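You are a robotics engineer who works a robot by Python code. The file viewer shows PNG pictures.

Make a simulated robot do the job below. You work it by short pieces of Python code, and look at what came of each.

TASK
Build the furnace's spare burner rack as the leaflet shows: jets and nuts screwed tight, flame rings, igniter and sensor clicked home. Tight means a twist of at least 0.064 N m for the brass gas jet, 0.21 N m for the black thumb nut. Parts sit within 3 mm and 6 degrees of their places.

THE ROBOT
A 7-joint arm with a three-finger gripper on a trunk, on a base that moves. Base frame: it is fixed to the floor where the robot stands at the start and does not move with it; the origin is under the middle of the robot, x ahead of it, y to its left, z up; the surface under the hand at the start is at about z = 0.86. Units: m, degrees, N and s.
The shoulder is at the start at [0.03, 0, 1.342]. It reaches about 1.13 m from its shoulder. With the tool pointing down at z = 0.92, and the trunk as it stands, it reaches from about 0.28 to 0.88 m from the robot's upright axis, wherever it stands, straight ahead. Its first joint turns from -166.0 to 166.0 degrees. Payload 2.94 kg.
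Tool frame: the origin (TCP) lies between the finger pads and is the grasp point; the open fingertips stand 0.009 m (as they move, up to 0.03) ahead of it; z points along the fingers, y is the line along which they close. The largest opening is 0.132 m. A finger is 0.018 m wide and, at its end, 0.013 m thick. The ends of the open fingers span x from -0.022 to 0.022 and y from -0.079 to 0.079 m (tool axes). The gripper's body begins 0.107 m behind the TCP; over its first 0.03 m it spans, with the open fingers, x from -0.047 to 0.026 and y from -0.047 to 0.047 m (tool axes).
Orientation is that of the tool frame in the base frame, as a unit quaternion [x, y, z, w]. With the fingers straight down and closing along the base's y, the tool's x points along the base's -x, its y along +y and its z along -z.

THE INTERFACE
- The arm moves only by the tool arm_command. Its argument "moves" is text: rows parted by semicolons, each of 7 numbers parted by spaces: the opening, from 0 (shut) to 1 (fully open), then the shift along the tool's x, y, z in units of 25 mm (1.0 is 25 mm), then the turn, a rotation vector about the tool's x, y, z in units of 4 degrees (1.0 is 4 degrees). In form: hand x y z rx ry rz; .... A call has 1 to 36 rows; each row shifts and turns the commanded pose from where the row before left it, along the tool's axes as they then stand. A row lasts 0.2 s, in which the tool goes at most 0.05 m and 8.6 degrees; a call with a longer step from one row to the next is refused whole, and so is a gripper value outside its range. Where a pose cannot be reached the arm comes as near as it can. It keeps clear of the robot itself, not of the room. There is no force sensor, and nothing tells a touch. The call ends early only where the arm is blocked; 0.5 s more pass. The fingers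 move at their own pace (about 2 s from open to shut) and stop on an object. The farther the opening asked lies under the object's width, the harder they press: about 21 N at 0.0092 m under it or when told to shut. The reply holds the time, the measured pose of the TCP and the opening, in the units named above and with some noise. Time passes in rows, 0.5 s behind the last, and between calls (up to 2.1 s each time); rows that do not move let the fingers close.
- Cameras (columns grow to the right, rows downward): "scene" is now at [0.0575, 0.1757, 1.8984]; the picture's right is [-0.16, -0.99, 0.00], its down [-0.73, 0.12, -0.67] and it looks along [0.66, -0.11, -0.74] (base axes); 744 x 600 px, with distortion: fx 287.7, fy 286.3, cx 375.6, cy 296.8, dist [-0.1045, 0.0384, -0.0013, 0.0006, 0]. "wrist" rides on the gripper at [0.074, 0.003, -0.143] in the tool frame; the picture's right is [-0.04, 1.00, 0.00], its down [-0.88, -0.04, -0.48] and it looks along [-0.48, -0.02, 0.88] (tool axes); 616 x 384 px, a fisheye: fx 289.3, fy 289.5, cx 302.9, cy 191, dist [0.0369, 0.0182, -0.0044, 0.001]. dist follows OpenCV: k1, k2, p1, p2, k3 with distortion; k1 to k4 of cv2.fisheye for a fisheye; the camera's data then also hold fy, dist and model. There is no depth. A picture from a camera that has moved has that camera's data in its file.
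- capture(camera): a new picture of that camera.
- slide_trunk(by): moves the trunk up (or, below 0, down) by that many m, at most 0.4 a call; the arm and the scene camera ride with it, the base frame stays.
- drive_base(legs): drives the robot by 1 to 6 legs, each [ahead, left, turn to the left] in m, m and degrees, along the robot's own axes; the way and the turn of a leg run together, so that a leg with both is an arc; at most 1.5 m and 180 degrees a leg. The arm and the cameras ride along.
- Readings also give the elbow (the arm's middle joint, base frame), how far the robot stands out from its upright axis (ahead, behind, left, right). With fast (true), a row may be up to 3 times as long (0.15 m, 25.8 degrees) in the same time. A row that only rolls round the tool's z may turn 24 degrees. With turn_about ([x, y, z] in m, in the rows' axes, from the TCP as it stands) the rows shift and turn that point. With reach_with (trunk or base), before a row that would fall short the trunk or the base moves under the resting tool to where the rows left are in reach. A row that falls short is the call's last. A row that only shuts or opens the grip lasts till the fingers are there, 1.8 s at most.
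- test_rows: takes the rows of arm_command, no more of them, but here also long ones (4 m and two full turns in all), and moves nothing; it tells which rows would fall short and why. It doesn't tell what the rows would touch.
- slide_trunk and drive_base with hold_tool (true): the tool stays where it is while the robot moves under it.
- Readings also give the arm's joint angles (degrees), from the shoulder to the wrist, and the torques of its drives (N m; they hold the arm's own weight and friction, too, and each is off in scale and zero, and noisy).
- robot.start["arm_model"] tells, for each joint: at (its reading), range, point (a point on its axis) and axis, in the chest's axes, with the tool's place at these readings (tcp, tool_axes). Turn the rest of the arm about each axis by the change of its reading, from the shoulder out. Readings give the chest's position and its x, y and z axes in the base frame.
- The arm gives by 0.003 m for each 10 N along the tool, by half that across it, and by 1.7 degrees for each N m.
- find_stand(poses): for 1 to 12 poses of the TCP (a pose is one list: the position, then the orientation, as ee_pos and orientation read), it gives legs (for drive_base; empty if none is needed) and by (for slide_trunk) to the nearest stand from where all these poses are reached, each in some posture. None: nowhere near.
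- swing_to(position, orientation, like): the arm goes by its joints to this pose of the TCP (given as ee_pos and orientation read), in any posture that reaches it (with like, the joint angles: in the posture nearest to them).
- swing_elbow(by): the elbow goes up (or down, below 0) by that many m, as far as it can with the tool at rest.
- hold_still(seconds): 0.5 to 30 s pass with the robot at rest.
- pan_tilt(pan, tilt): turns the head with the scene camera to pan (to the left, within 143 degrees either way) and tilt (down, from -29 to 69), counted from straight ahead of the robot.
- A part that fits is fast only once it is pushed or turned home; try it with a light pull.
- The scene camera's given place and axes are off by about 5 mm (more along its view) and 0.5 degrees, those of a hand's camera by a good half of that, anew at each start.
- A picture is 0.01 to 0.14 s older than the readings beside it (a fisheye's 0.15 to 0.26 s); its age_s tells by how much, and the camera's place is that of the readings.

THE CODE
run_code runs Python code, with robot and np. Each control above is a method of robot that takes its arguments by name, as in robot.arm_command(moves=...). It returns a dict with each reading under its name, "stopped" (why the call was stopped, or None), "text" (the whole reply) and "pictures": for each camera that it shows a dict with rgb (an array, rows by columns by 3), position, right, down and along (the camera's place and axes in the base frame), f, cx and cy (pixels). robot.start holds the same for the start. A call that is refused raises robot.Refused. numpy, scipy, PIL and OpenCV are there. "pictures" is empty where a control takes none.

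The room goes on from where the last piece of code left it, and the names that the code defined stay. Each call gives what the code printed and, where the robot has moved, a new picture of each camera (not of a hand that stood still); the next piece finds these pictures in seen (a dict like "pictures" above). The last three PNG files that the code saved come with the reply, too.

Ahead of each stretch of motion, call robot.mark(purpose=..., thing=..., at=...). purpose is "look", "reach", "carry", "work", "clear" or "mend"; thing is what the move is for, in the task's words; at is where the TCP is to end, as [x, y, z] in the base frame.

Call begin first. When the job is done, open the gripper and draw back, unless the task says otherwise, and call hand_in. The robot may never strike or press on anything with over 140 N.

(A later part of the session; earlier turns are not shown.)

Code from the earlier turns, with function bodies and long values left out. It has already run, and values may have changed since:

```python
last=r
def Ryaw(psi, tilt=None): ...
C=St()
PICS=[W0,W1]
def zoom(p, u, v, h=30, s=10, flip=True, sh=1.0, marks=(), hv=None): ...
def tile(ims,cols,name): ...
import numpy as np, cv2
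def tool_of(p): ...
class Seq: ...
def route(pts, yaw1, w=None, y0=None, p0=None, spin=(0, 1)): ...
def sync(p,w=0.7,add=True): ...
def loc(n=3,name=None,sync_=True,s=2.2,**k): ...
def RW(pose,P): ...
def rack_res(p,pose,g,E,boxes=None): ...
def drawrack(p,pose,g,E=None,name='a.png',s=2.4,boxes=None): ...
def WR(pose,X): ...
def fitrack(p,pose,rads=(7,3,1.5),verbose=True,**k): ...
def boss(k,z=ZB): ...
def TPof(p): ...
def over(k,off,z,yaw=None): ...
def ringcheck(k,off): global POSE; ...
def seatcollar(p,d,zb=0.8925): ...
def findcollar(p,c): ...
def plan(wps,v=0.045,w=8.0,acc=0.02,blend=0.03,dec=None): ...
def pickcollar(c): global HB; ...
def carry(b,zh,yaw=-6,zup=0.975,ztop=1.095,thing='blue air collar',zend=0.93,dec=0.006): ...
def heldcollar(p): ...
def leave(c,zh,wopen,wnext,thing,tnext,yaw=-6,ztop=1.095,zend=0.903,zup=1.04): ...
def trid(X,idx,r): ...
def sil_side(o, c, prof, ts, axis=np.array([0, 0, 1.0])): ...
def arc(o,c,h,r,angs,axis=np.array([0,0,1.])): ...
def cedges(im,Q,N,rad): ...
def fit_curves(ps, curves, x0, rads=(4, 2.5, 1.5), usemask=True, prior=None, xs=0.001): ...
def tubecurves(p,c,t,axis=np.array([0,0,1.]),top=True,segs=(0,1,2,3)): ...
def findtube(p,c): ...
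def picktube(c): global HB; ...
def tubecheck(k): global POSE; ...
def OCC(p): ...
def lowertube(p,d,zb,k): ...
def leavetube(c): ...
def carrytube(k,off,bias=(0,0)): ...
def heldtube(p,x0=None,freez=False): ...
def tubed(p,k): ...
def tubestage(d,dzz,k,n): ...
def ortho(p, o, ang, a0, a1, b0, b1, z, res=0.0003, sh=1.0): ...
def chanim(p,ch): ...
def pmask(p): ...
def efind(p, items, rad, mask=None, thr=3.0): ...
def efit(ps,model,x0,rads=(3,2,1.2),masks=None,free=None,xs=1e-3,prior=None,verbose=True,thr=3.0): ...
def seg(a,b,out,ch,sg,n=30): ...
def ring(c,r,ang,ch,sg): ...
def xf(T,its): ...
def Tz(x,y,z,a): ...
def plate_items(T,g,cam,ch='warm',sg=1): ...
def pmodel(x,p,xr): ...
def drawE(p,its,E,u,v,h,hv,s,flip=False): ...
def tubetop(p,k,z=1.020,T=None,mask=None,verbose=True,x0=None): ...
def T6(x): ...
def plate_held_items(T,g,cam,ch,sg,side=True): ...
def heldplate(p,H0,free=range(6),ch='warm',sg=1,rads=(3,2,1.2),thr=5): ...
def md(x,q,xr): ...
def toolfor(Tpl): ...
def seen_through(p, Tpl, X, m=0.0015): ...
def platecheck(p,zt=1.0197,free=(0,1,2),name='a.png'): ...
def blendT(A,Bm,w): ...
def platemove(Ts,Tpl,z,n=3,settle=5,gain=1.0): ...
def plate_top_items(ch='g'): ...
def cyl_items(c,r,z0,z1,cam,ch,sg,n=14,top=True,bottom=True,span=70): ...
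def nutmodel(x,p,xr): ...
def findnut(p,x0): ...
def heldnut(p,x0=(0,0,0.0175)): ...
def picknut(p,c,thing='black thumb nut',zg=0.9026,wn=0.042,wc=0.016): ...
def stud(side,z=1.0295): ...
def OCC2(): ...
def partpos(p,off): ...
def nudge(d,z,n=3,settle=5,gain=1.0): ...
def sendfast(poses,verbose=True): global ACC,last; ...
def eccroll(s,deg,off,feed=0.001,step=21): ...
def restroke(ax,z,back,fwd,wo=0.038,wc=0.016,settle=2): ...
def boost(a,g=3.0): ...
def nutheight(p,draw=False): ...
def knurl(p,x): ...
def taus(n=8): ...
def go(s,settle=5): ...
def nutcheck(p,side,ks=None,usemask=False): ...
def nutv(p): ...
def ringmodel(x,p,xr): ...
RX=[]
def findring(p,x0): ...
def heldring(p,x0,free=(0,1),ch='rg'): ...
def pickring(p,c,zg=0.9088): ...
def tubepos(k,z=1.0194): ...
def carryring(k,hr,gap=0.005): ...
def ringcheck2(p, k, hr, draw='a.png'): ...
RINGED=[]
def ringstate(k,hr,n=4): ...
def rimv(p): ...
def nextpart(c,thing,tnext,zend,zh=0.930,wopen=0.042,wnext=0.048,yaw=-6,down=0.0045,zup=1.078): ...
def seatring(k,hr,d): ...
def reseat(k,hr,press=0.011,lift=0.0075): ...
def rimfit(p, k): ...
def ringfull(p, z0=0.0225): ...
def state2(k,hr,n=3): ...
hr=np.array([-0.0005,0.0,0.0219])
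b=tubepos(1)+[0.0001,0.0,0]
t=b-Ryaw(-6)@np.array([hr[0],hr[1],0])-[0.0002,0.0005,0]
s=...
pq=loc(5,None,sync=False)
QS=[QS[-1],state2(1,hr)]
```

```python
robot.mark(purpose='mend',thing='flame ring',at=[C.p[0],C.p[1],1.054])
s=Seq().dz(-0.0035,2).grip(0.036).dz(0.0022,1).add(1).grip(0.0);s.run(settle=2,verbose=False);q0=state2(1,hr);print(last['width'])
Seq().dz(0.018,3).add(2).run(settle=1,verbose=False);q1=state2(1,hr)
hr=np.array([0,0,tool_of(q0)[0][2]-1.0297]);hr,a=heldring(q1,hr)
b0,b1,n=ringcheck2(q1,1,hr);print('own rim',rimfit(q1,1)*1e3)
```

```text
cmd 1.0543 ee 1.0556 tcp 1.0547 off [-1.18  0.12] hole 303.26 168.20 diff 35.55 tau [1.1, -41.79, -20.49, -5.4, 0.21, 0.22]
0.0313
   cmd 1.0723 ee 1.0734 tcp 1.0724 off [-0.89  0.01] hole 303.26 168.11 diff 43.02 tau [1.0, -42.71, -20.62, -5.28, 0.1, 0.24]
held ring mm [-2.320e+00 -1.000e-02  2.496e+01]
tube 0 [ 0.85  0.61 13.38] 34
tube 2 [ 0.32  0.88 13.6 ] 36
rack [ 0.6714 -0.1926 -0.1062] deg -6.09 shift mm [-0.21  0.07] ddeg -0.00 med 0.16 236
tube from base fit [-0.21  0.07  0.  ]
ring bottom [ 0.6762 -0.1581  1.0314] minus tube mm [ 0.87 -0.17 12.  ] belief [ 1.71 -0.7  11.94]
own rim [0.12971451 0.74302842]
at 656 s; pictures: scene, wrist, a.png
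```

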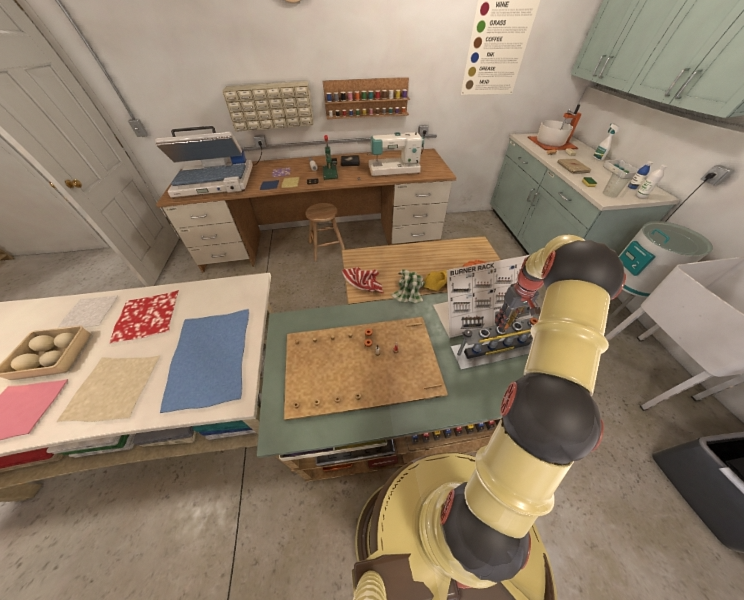

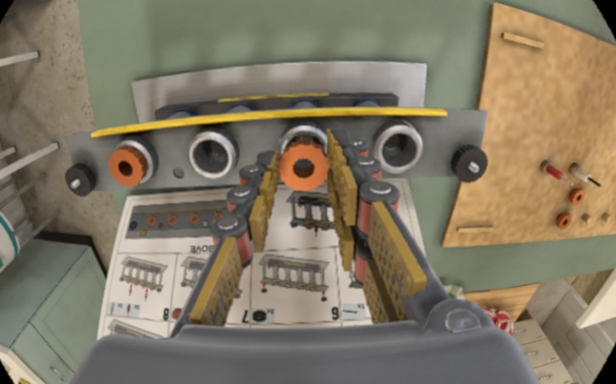

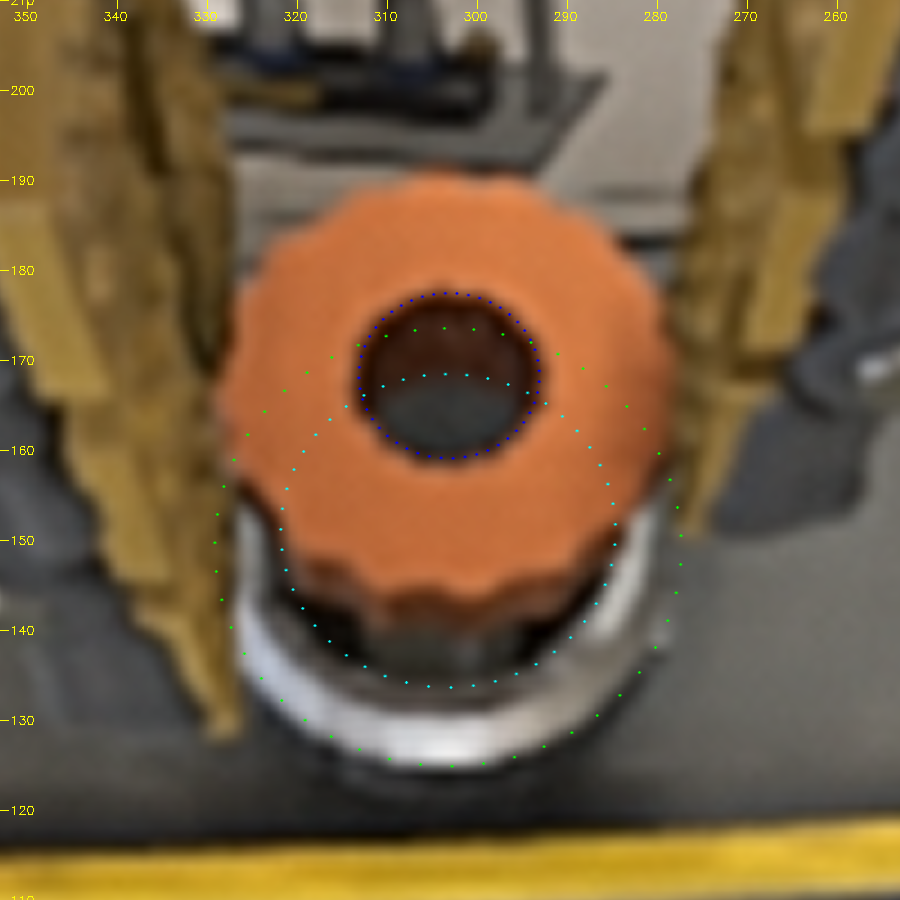

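```python
robot.mark(purpose='work',thing='flame ring',at=[C.p[0],C.p[1],1.0547])
s=Seq();s.p=s.p+np.array([-0.0009,0.0003,-0.004]);s.add().dz(-0.006,2).dz(-0.0068,5).run(settle=1,verbose=False);QS=[state2(1,hr)]
for d in (0.002,0.002,0.0025,0.003):
    Seq().dz(-d,2).run(settle=1,verbose=False);QS.append(state2(1,hr))
```

```text
cmd 1.0555 ee 1.0557 tcp 1.0566 off [0.54 1.36] hole 303.26 168.20 diff 36.28 tau [1.39, -43.13, -20.2, -5.87, 0.17, 0.28]
   cmd 1.0535 ee 1.0546 tcp 1.0543 off [0.47 1.4 ] hole 303.26 168.22 diff 34.99 tau [0.45, -40.71, -18.85, -4.36, 0.09, 0.6]
   cmd 1.0515 ee 1.0546 tcp 1.0535 off [0.6  1.05] hole 303.28 168.16 diff 35.05 tau [0.4, -37.49, -16.93, -3.52, 0.18, 0.38]
   cmd 1.0490 ee 1.0544 tcp 1.0534 off [0.62 0.23] hole 303.28 168.19 diff 35.06 tau [1.81, -33.54, -16.02, -3.62, -0.14, 0.03]
   cmd 1.0460 ee 1.0508 tcp 1.0531 off [0.89 0.34] hole 303.40 168.16 diff 35.31 tau [0.5, -30.88, -14.64, -2.73, -0.04, -0.01]
at 661 s; pictures: scene, wrist
```

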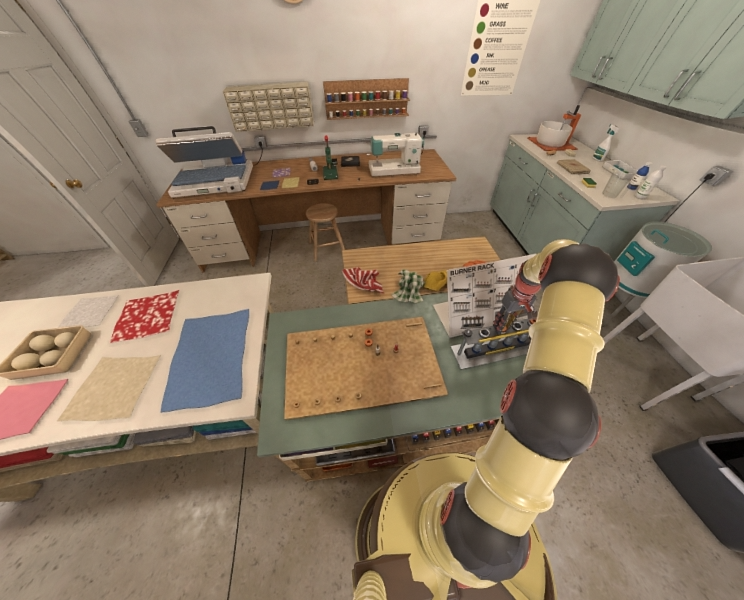

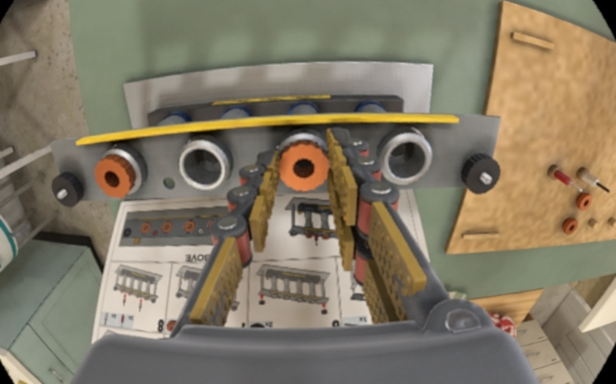

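```python
Seq().dz(0.0055,3).run(settle=2,verbose=False);QS=[QS[-2],state2(1,hr)]
Seq().dz(0.004,3).run(settle=3,verbose=False);QS.append(state2(1,hr))
tile([zoom(p,303,150,34,9) for p in QS],3,'a.png')
```

```text
cmd 1.0515 ee 1.0527 tcp 1.0522 off [1.85 0.83] hole 303.43 168.22 diff 35.55 tau [0.03, -39.15, -17.3, -4.14, 0.25, 0.33]
   cmd 1.0555 ee 1.0541 tcp 1.0540 off [0.77 1.17] hole 303.44 168.16 diff 35.48 tau [1.73, -42.95, -20.67, -4.81, 0.0, 0.89]
at 663 s; pictures: scene, wrist, a.png
```

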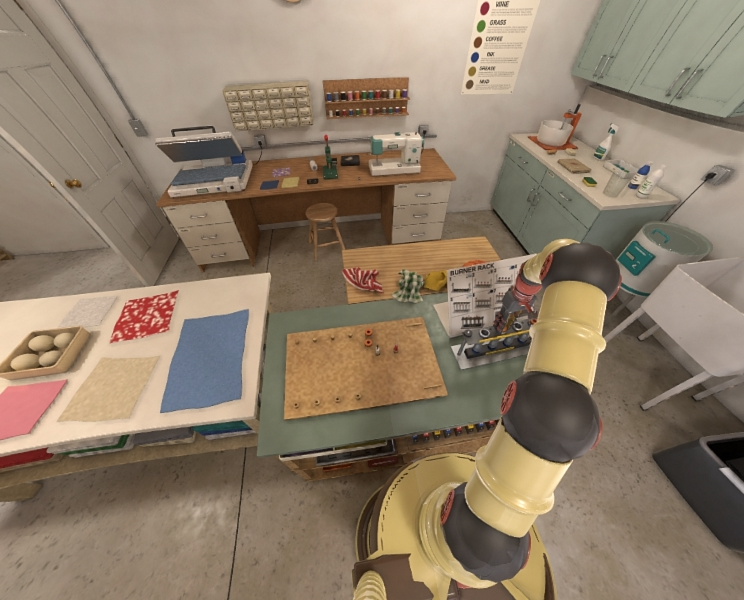

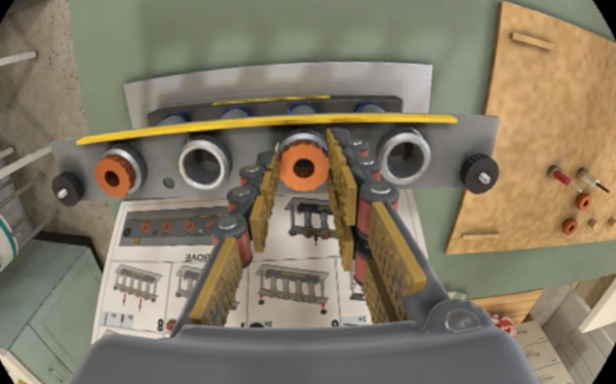

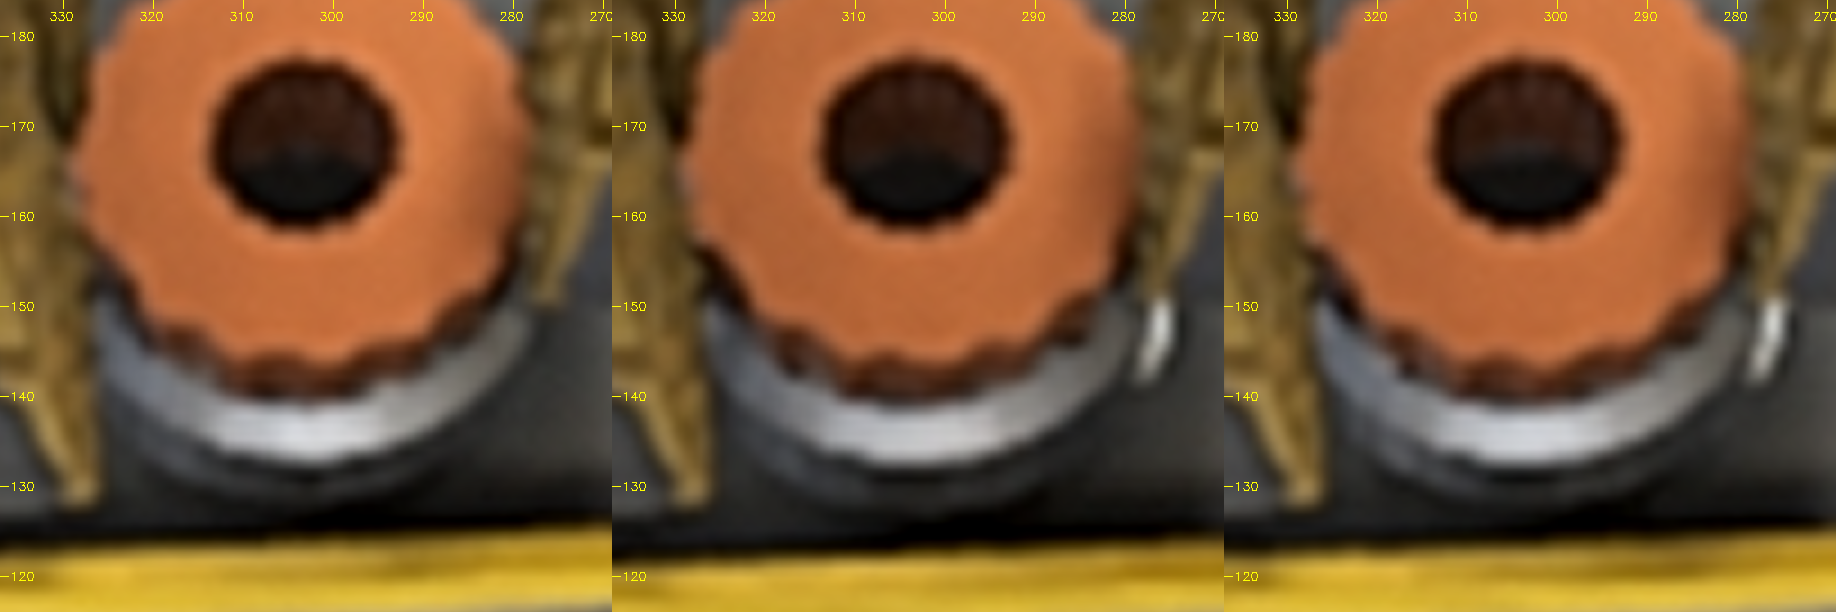

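```python
Seq().dz(0.003,2).run(settle=3,verbose=False);QS.append(state2(1,hr))
tile([zoom(p,303,150,34,9) for p in QS[-3:]],3,'a.png')
```

```text
cmd 1.0585 ee 1.0571 tcp 1.0573 off [0.45 0.93] hole 303.43 168.01 diff 35.29 tau [0.75, -41.94, -19.83, -5.44, -0.01, 0.95]
at 665 s; pictures: scene, wrist, a.png
```

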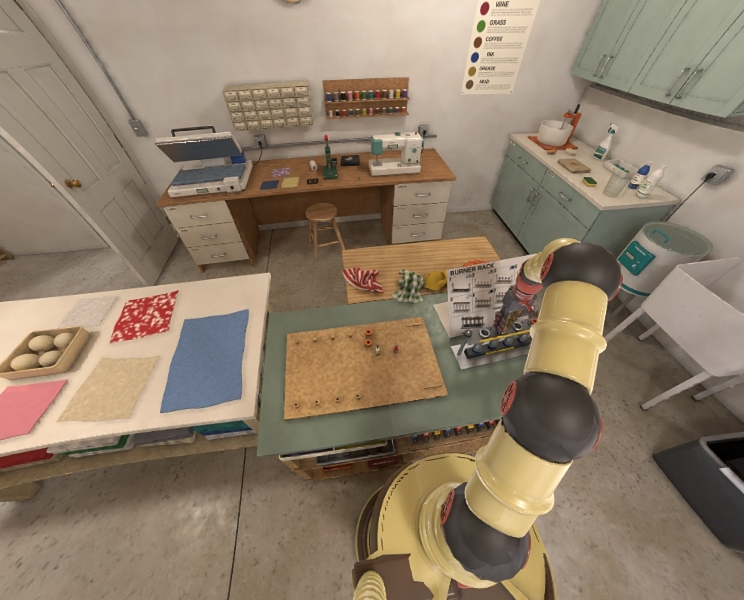

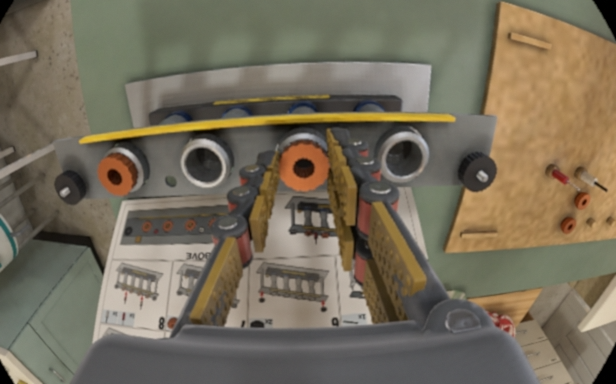

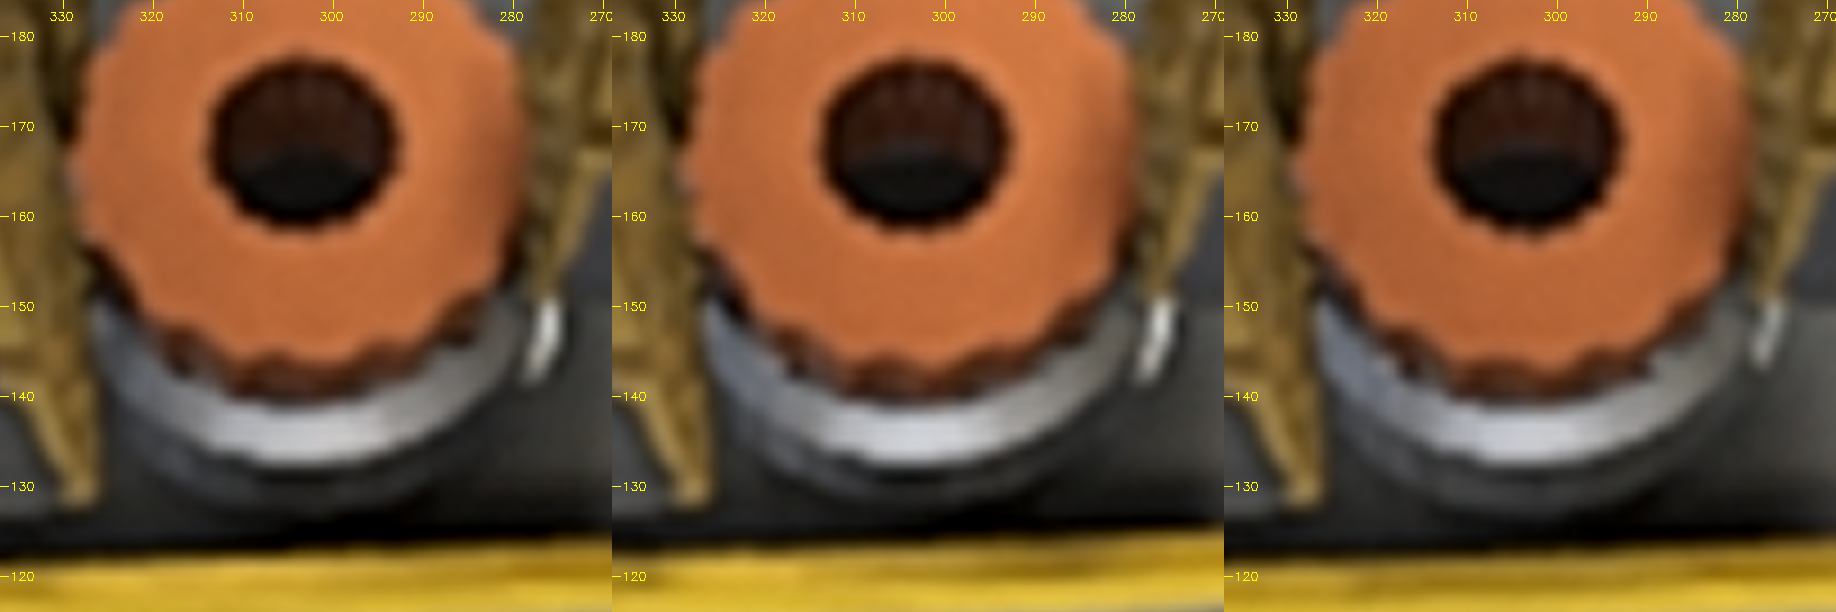

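```python
RINGED.append(1)
pq=nextpart(RX[2][:2],'flame ring','flame ring',0.9112,down=0.0075);x=findring(pq,RX[2])
```

```text
t 671.2 cmd [0.8628 0.309  0.93  ] yaw -6.0 | err mm [-2.8  1.   0.1] deg [0.   0.   0.16] w 0.048 
   q [-8.1, 44.2, 32.0, 68.2, -0.1, 35.1, 4.9] tau [1.22, -44.63, -19.7, -4.43, 0.19, 0.16, 0.13] trunk 0.134
pic 180 {'board': 16} (16, np.float64(0.27)) 180: [-0.   1.3  1.1][0.08 0.02 0.03] | [ 1.5  1.7 -0.4][-0.12  0.   -0.19] | [-1.3  2.7 -0.3][-0.12  0.   -0.03] | 
  tool [0.8615 0.3117 0.9297] resid mm [-1.1  2.4 -0.3] deg [-0.12 -0.   -0.05]
  fit med 0.30 px n 54
ring [0.8627 0.3089] [-0.03 -0.12] tool minus ring [-1.27  2.83]
at 671 s; pictures: scene, wrist
```

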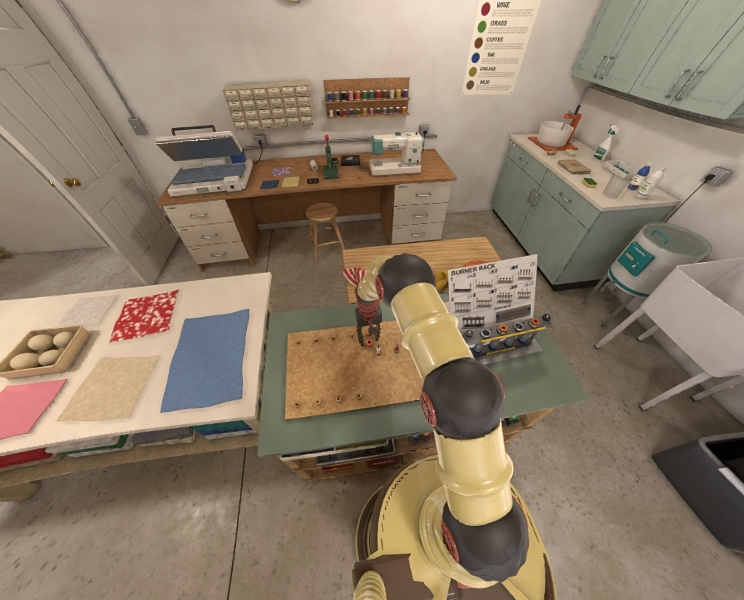

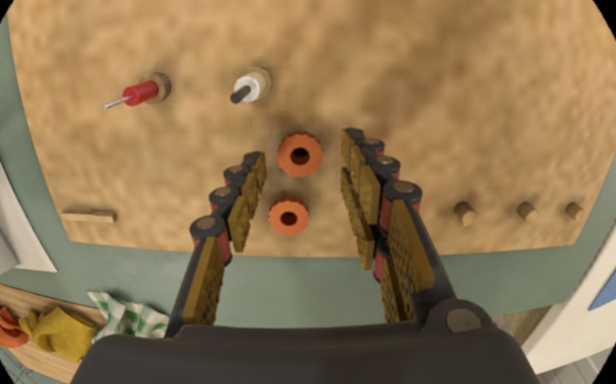

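```python
def carryring(k,hr,gap=0.005):
    b=tubepos(k);t=b-Ryaw(-6)@np.array([hr[0],hr[1],0]);zh=b[2]+gap+hr[2]+0.016
    robot.mark(purpose='carry',thing='flame ring',at=[t[0],t[1],zh-gap-0.006])
    pts=[(C.p[0],C.p[1],0.995),(0.5*(C.p[0]+t[0])-0.02,0.09,1.094),(t[0]+0.004,t[1]+0.035,1.092),(t[0],t[1],1.085),(t[0],t[1],zh)]
    s=Seq().path(route(pts,-6),w=8.3,acc=0.012,dec=0.004,blend=0.035);go(s,settle=6)
pq,hr=pickring(pq,x[:2],zg=0.9110)
if 0.029<last['width']<0.033 and np.abs(hr[:2]).max()<0.003:
    carryring(2,hr)
    pq=loc(5,None,sync=False);sync(pq,0.0,add=True);hr2,a=heldring(pq,hr)
    b0,b1,n=ringcheck2(pq,2,hr);print('own rim',rimfit(pq,2)*1e3)
```

```text
tool [0.8615 0.3117 0.9297] resid mm [-1.1  2.4 -0.3] deg [-0.12 -0.   -0.05]
t 673.7 cmd [0.8627 0.3089 0.911 ] yaw -6.0 | err mm [-0.   0.4 -0.1] deg [-0.23  0.01  0.04] w 0.0307 
   q [-8.0, 46.6, 32.0, 66.6, -0.2, 34.4, 4.9] tau [0.84, -44.31, -19.65, -4.53, 0.17, 0.21, 0.12] trunk 0.134
pic 181 {'board': 12} (12, np.float64(0.21)) 181: [-0.7 -0.2  1. ][-0.02 -0.05  0.01] | [-0.1  0.7 -0.4][-0.12  0.04  0.  ] | [-0.2  1.1 -0.5][-0.35  0.06  0.04] | 
  tool [0.8626 0.31   0.9105] resid mm [-0.4  1.7 -0.5] deg [-0.35  0.05  0.03]
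held ring mm [-0.11  0.31 24.57]
t 680.4 cmd [ 0.6678 -0.2278  1.065 ] yaw -6.0 | err mm [-1.1 -0.6 -1.8] deg [-0.11  0.01  0.04] w 0.0307 
   q [40.4, 41.4, 24.3, 63.2, 0.0, 50.7, -43.6] tau [0.05, -45.65, -21.37, -6.07, 0.08, 0.36, 0.15] trunk 0.134
pic 182 {'board': 27, 'leaf': 8} (35, np.float64(0.18)) 182: [-0.4 -1.   0.4][0.05 0.11 0.14] | [-0.2  0.4  0.4][0.01 0.05 0.  ] | [-1.2 -0.2 -1.4][-0.11  0.05  0.04] | 
  tool [ 0.6665 -0.228   1.0636] resid mm [-1.  -0.2 -1.2] deg [-0.12  0.06  0.06]
held ring mm [-0.04  0.29 24.57]
tube 0 [ 0.6   0.68 13.14] 36
rack [ 0.6712 -0.1927 -0.1069] deg -6.13 shift mm [-0.36  0.01] ddeg -0.04 med 0.16 233
tube from base fit [-0.38  0.01  0.  ]
ring bottom [ 0.6666 -0.2278  1.023 ] minus tube mm [-1.25 -0.28  3.6 ] belief [-0.18 -0.01  4.78]
own rim [0.15143199 1.03274192]
at 680 s; pictures: scene, wrist, a.png
```

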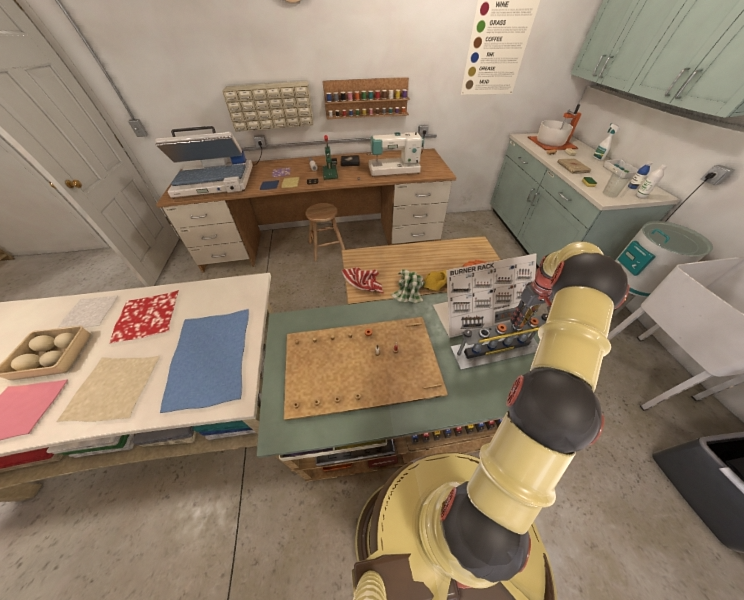

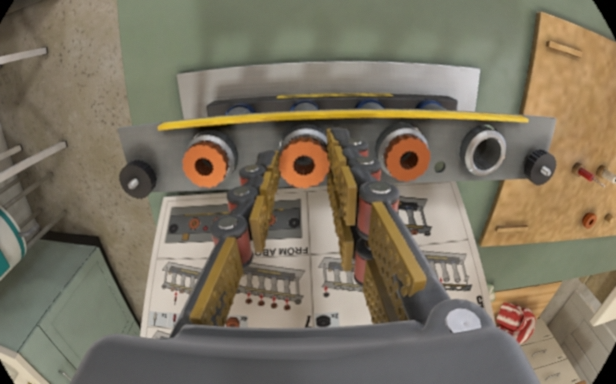

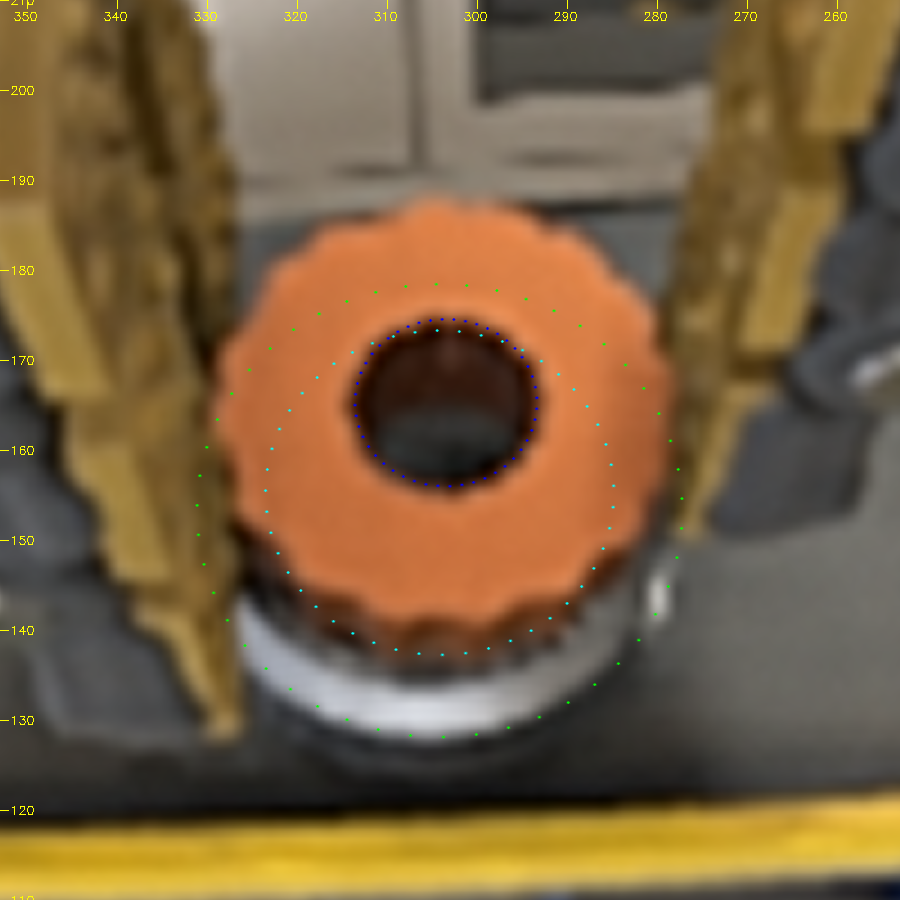

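```python
robot.mark(purpose='work',thing='flame ring',at=[C.p[0],C.p[1],1.054])
s=Seq();s.p=s.p+np.array([0.0003,0.0003,-0.001]);s.add().dz(1.0550-s.p[2],6).run(settle=2,verbose=False);QS=[state2(2,hr)]
for d in (0.003,0.003,0.003,0.002):
    Seq().dz(-d,2).run(settle=2,verbose=False);QS.append(state2(2,hr))
```

```text
cmd 1.0550 ee 1.0556 tcp 1.0552 off [0.46 0.66] hole 303.52 165.20 diff 35.24 tau [0.37, -43.29, -20.58, -5.64, 0.18, 0.49]
   cmd 1.0520 ee 1.0542 tcp 1.0542 off [0.6  0.88] hole 303.52 165.18 diff 35.10 tau [0.4, -38.0, -17.26, -4.05, 0.29, 0.39]
   cmd 1.0490 ee 1.0542 tcp 1.0542 off [0.92 0.44] hole 303.52 165.23 diff 35.16 tau [0.8, -34.72, -15.16, -3.73, 0.23, 0.03]
   cmd 1.0460 ee 1.0531 tcp 1.0525 off [ 1.42 -0.06] hole 303.52 166.71 diff 35.35 tau [-0.01, -33.34, -14.55, -2.98, 0.13, -0.31]
   cmd 1.0440 ee 1.0526 tcp 1.0517 off [ 1.28 -0.46] hole 303.54 167.09 diff 35.58 tau [2.12, -31.63, -13.61, -2.98, 0.05, -0.38]
at 686 s; pictures: scene, wrist
```

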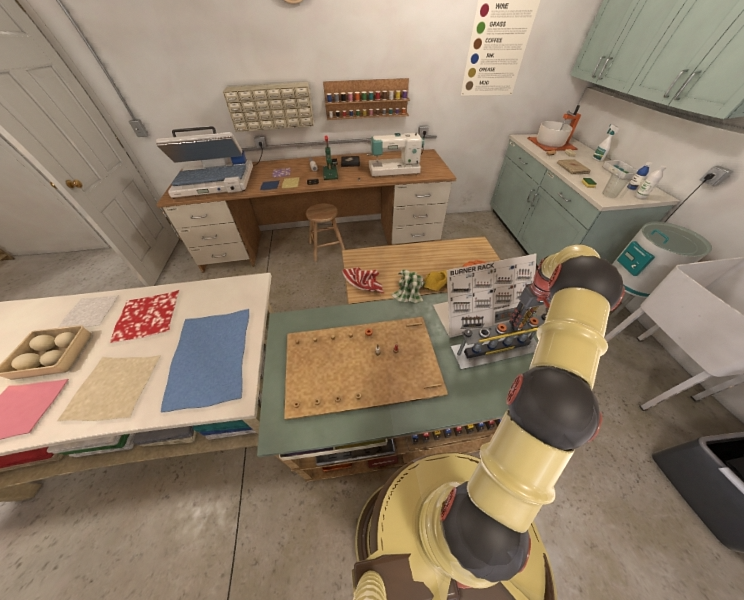

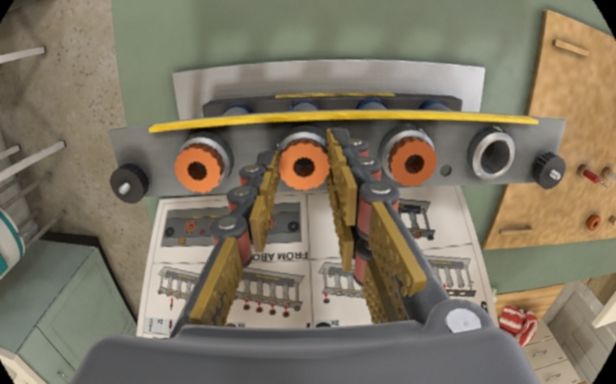

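```python
Seq().dz(0.008,3).dz(0.0065,3).run(settle=3,verbose=False);QS.append(state2(2,hr))
tile([zoom(p,303,150,34,9) for p in (QS[2],QS[-2],QS[-1])],3,'a.png')
```

```text
cmd 1.0585 ee 1.0582 tcp 1.0583 off [0.49 1.  ] hole 303.54 167.04 diff 35.48 tau [-0.25, -46.23, -21.05, -5.61, 0.38, 0.39]
at 688 s; pictures: scene, wrist, a.png
```

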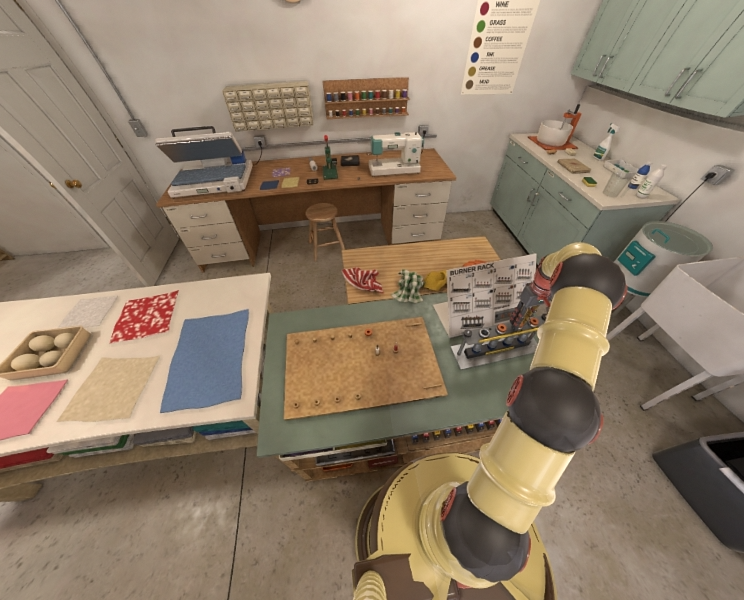

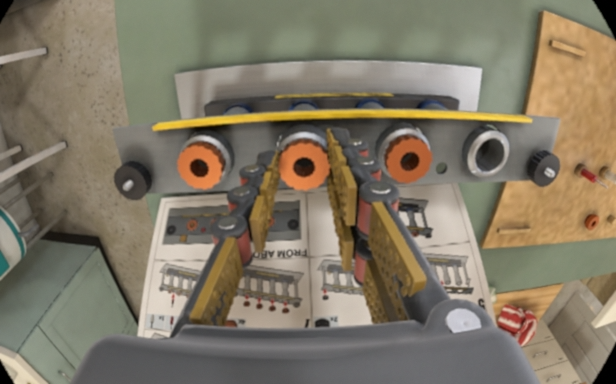

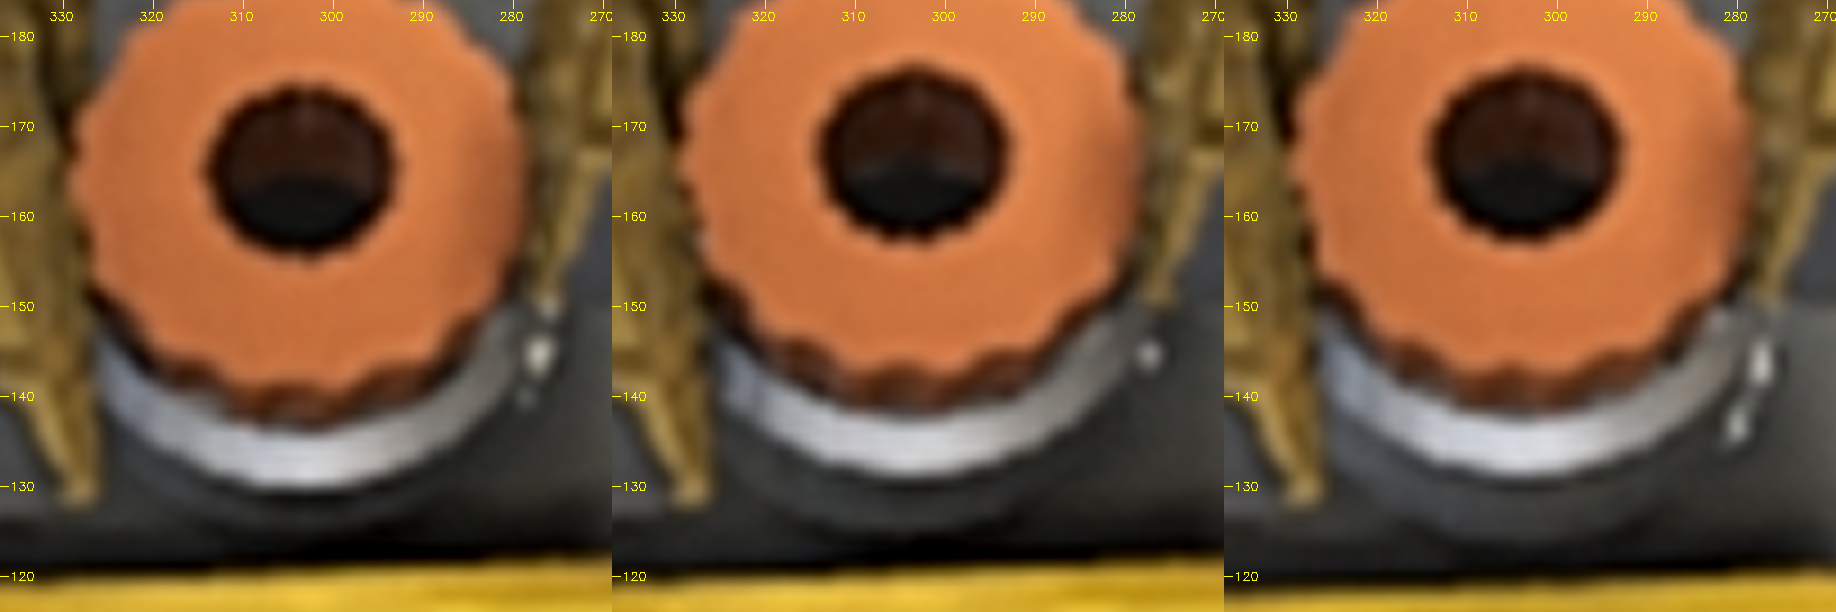

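```python
def prof(p): 
    g=chanim(p,'g');return g[118:146,298:310].mean(1)
for nm,p in (('r1 pre',PICS[129]),('r1 pressed',PICS[133]),('r1 pull',PICS[134]),('r2 pressed',PICS[140]),('r2 free',PICS[141]),('r3 pressed',QS[-2]),('r3 pull',QS[-1])):
    print('%-11s'%nm,'%.4f'%tool_of(p)[0][2],prof(p).round().astype(int))
tile([boost(zoom(p,303,138,32,10,hv=20),1.8) for p in (PICS[129],PICS[133],PICS[134],PICS[141],QS[-2],QS[-1])],3,'a.png')
```

```text
r1 pre      1.0530 [126  83  38  14  14  20  33  47  51  51  58  88 143 189 200 196 186 160
 116  84  69  63  63  78 104 123 130 131]
r1 pressed  1.0518 [148 116  61  17   8  12  22  36  47  51  52  56  83 133 177 193 193 185
 161 106  64  58  61  74 102 122 130 132]
r1 pull     1.0547 [125  97  50  16  14  19  27  39  47  51  52  57  82 131 174 190 190 185
 166 120  79  65  64  74  97 115 123 125]
r2 pressed  1.0513 [144 143 142 126  76  25   7   7  14  27  35  37  38  60 111 163 190 195
 189 166 115  67  55  58  65  83 105 121]
r2 free     1.0551 [128 125 119  93  53  23  18  20  27  42  50  52  66 113 167 189 191 185
 163 109  66  61  63  64  71  87 109 124]
r3 pressed  1.0517 [152 134  92  43  13   8  12  27  42  47  48  47  50  84 139 178 193 193
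 183 151 106  72  60  60  68  91 114 126]
r3 pull     1.0583 [102  64  30  18  21  26  37  49  55  59  62  63  65  94 148 186 202 203
 194 160 112  77  65  65  74  96 117 126]
at 688 s; pictures: a.png
```

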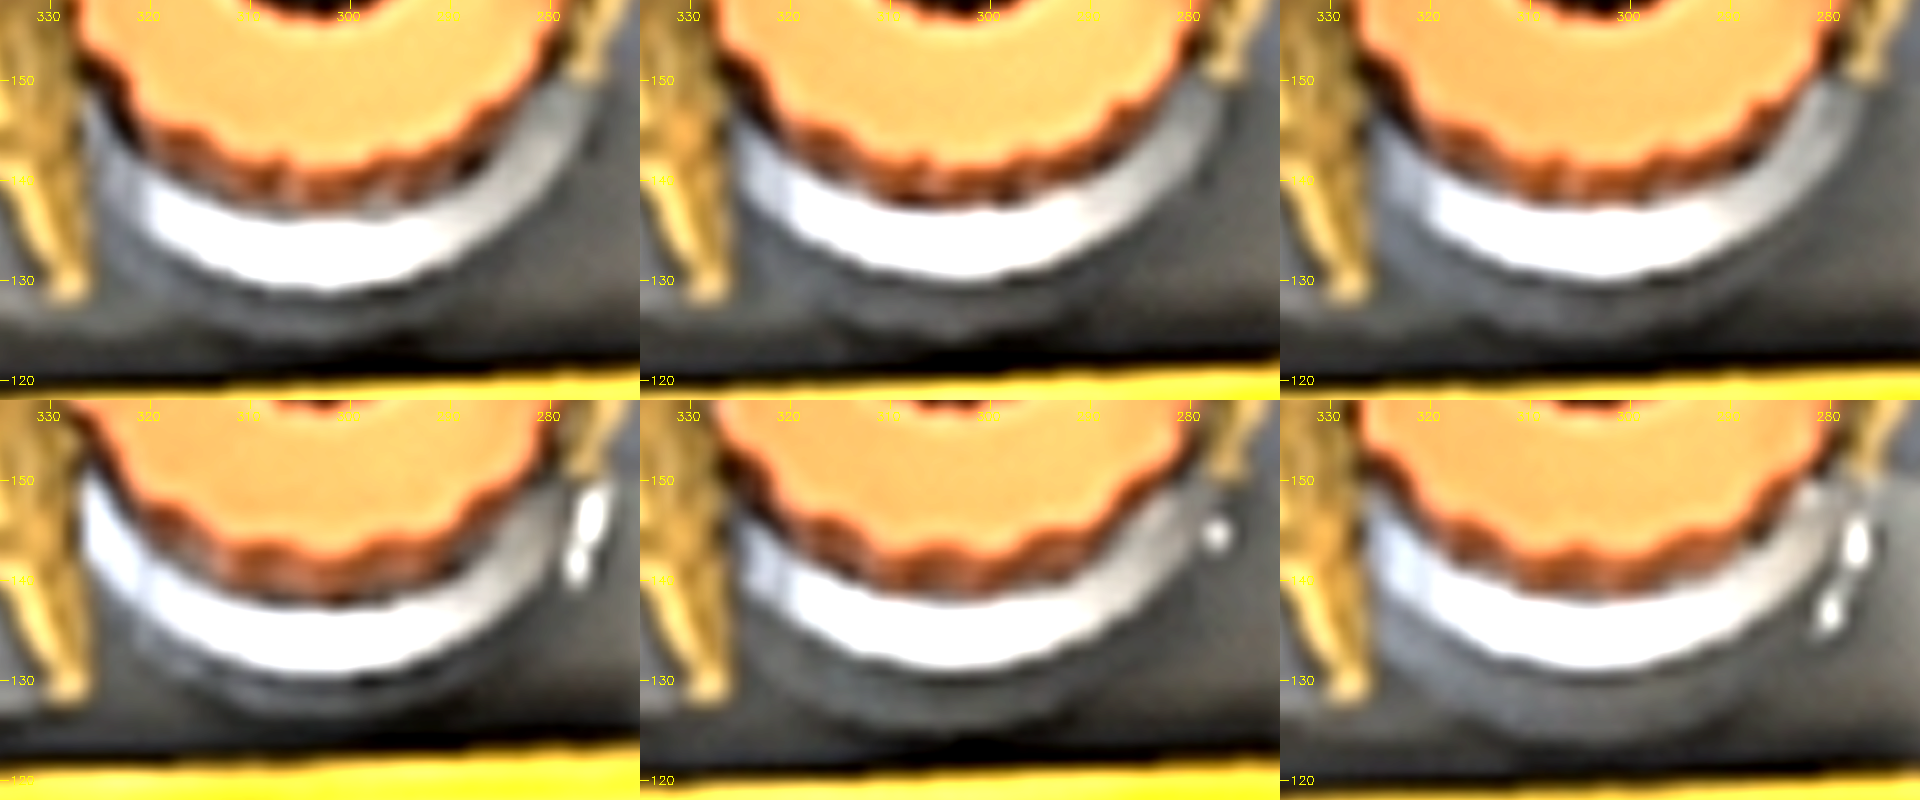

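```python
RINGED.append(2)
pq=nextpart(RX[3][:2],'flame ring','flame ring',0.9112,down=0.008);x=findring(pq,RX[3])
```

```text
t 695.2 cmd [0.9122 0.2926 0.93  ] yaw -6.0 | err mm [ 0.  -1.1 -0.9] deg [-0.11  0.01  0.04] w 0.0479 
   q [-6.7, 51.5, 27.5, 59.1, 0.0, 41.5, 3.4] tau [0.77, -47.18, -20.87, -5.17, 0.23, 0.18, 0.08] trunk 0.134
pic 189 {'board': 11} (11, np.float64(0.84)) 189: [0.4 0.1 0.2][-0.06 -0.02 -0.08] | [0.3 2.7 0.3][-0.11  0.04 -0.01] | [ 0.3  1.5 -0.6][-0.23  0.04  0.03] | 
  tool [0.9125 0.2942 0.9294] resid mm [ 0.3  1.4 -0.5] deg [-0.22  0.04  0.03]
  fit med 0.29 px n 57
ring [0.9127 0.2929] [0.49 0.27] tool minus ring [-0.16  1.26]
at 695 s; pictures: scene, wrist
```

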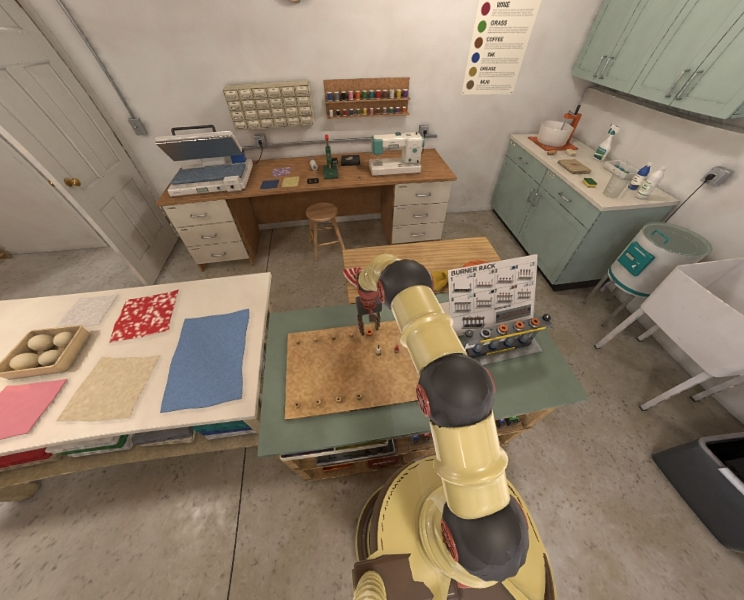

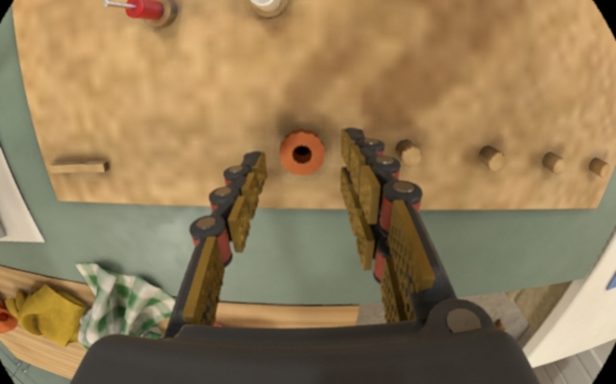

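```python
pq,hr=pickring(pq,x[:2],zg=0.9112)
if 0.029<last['width']<0.033 and np.abs(hr[:2]).max()<0.003:
    carryring(0,hr)
    pq=loc(5,None,sync=False);sync(pq,0.0,add=True);hr2,a=heldring(pq,hr)
    b0,b1,n=ringcheck2(pq,0,hr);print('own rim',rimfit(pq,0)*1e3)
```

```text
tool [0.9125 0.2942 0.9294] resid mm [ 0.3  1.4 -0.5] deg [-0.22  0.04  0.03]
t 697.6 cmd [0.9127 0.2929 0.9112] yaw -6.0 | err mm [0.7 0.  0.8] deg [-0.12 -0.11  0.04] w 0.031 
   q [-6.8, 53.4, 27.6, 58.0, -0.2, 40.5, 3.7] tau [0.77, -47.52, -20.64, -5.09, 0.15, 0.25, 0.15] trunk 0.134
pic 190 {'board': 9} (9, np.float64(0.61)) 190: [-0.4  0.6  3.4][-0.08  0.01 -0.03] | [-0.8  1.4  0.4][-0.17  0.   -0.1 ] | [-0.   1.4  1.2][-0.29 -0.11 -0.06] | 
  tool [0.9126 0.2943 0.9124] resid mm [0.1 1.7 1. ] deg [-0.29 -0.09 -0.07]
held ring mm [-0.21  0.27 26.53]
t 703.8 cmd [ 0.6825 -0.0885  1.0669] yaw -6.0 | err mm [0.1 0.3 1.3] deg [-0.01 -0.23  0.04] w 0.031 
   q [31.1, 28.2, 31.4, 78.1, 0.1, 41.9, -34.5] tau [0.73, -39.34, -19.9, -5.08, 0.17, 0.37, 0.16] trunk 0.134
pic 191 {'board': 40, 'leaf': 43} (83, np.float64(0.13)) 191: [ 0.1 -1.7  1.5][0.03 0.   0.05] | [-0.2 -0.2 -1.5][-0.13  0.17  0.02] | [-0.1  0.1 -0.2][-0.14 -0.06  0.06] | 
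  tool [ 0.6824 -0.0884  1.0667] resid mm [-0.1  0.1 -0.2] deg [-0.14 -0.05  0.06]
held ring mm [-0.21  0.26 26.53]
rack [ 0.6713 -0.1922 -0.1067] deg -6.11 shift mm [-0.32  0.5 ] ddeg -0.03 med 0.13 231
tube from base fit [-0.26  0.5   0.  ]
ring bottom [ 0.6827 -0.0883  1.0242] minus tube mm [-0.05 -0.01  4.76] belief [-0.01  0.01  4.98]
own rim [0.90748729 0.49561897]
at 704 s; pictures: scene, wrist, a.png
```

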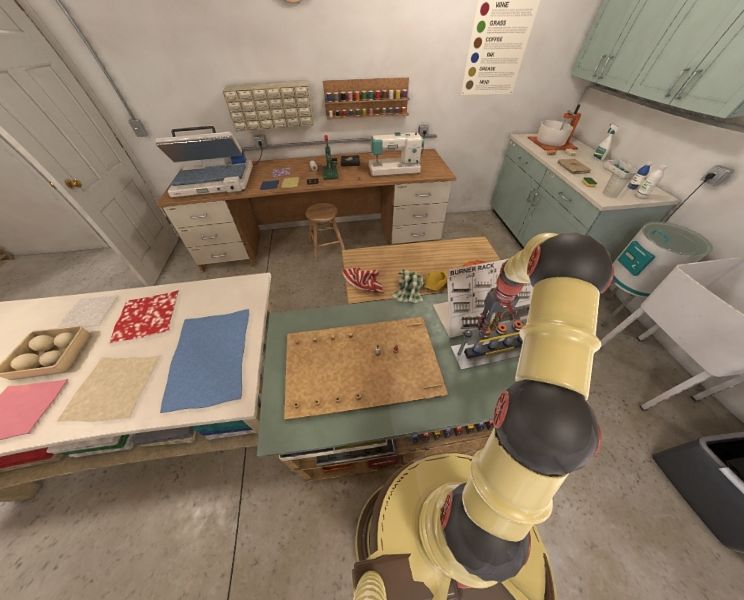

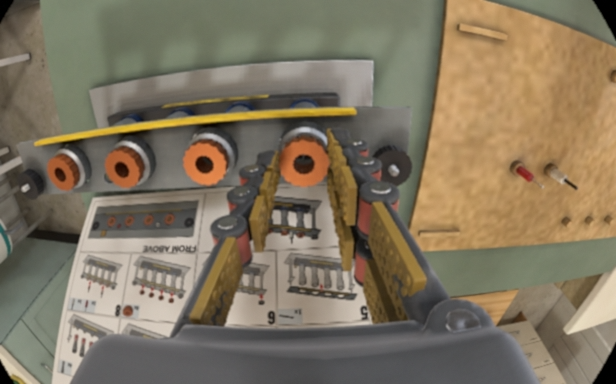

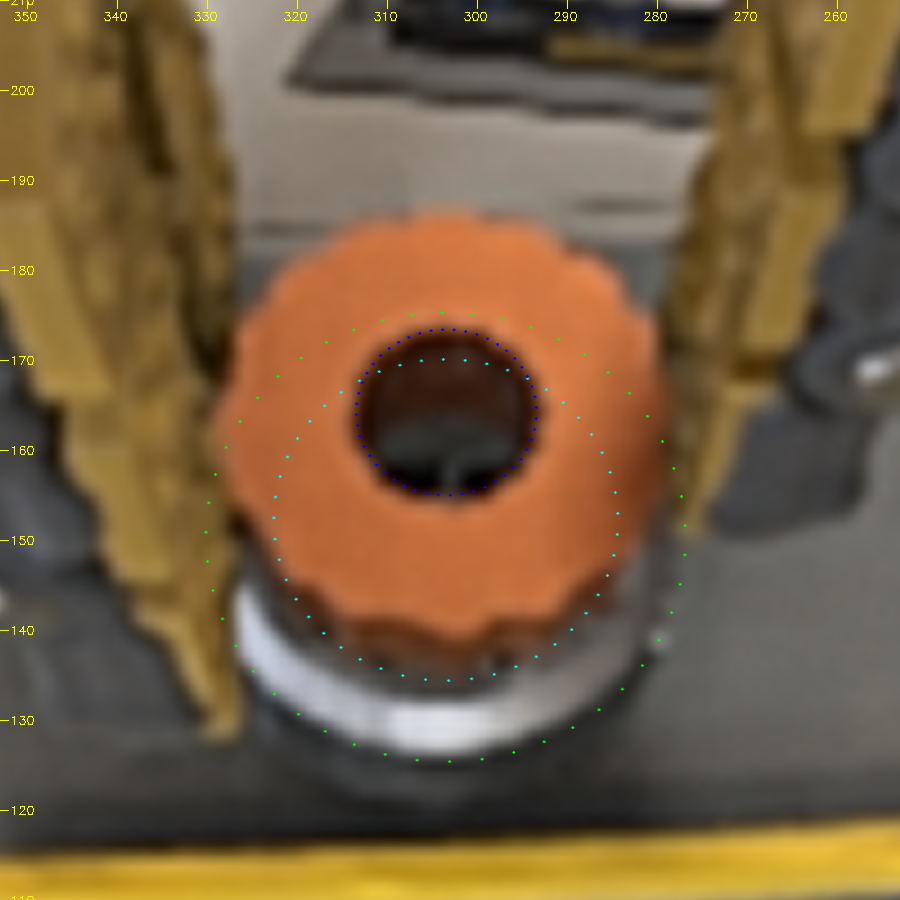

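```python
robot.mark(purpose='work',thing='flame ring',at=[C.p[0],C.p[1],1.056])
s=Seq();s.p=s.p+np.array([0.0005,0.0002,-0.001]);s.add().dz(1.0572-s.p[2],6).run(settle=1,verbose=False);QS=[state2(0,hr)]
Seq().dz(-0.0072,5).add(1).run(settle=2,verbose=False);QS.append(state2(0,hr))
Seq().dz(0.006,2).dz(0.0055,3).run(settle=3,verbose=False);QS.append(state2(0,hr))
tile([zoom(p,303,150,34,9) for p in QS],3,'a.png')
```

```text
cmd 1.0572 ee 1.0573 tcp 1.0585 off [1.06 1.15] hole 303.40 164.06 diff 35.43 tau [0.86, -39.9, -20.06, -4.75, 0.03, 0.38]
   cmd 1.0500 ee 1.0557 tcp 1.0549 off [1.63 0.  ] hole 303.47 164.10 diff 34.99 tau [1.47, -32.13, -16.68, -3.66, -0.04, -0.15]
   cmd 1.0615 ee 1.0607 tcp 1.0603 off [ 1.57 -0.06] hole 303.47 164.10 diff 34.92 tau [0.89, -40.75, -20.92, -5.51, 0.01, 0.2]
at 709 s; pictures: scene, wrist, a.png
```

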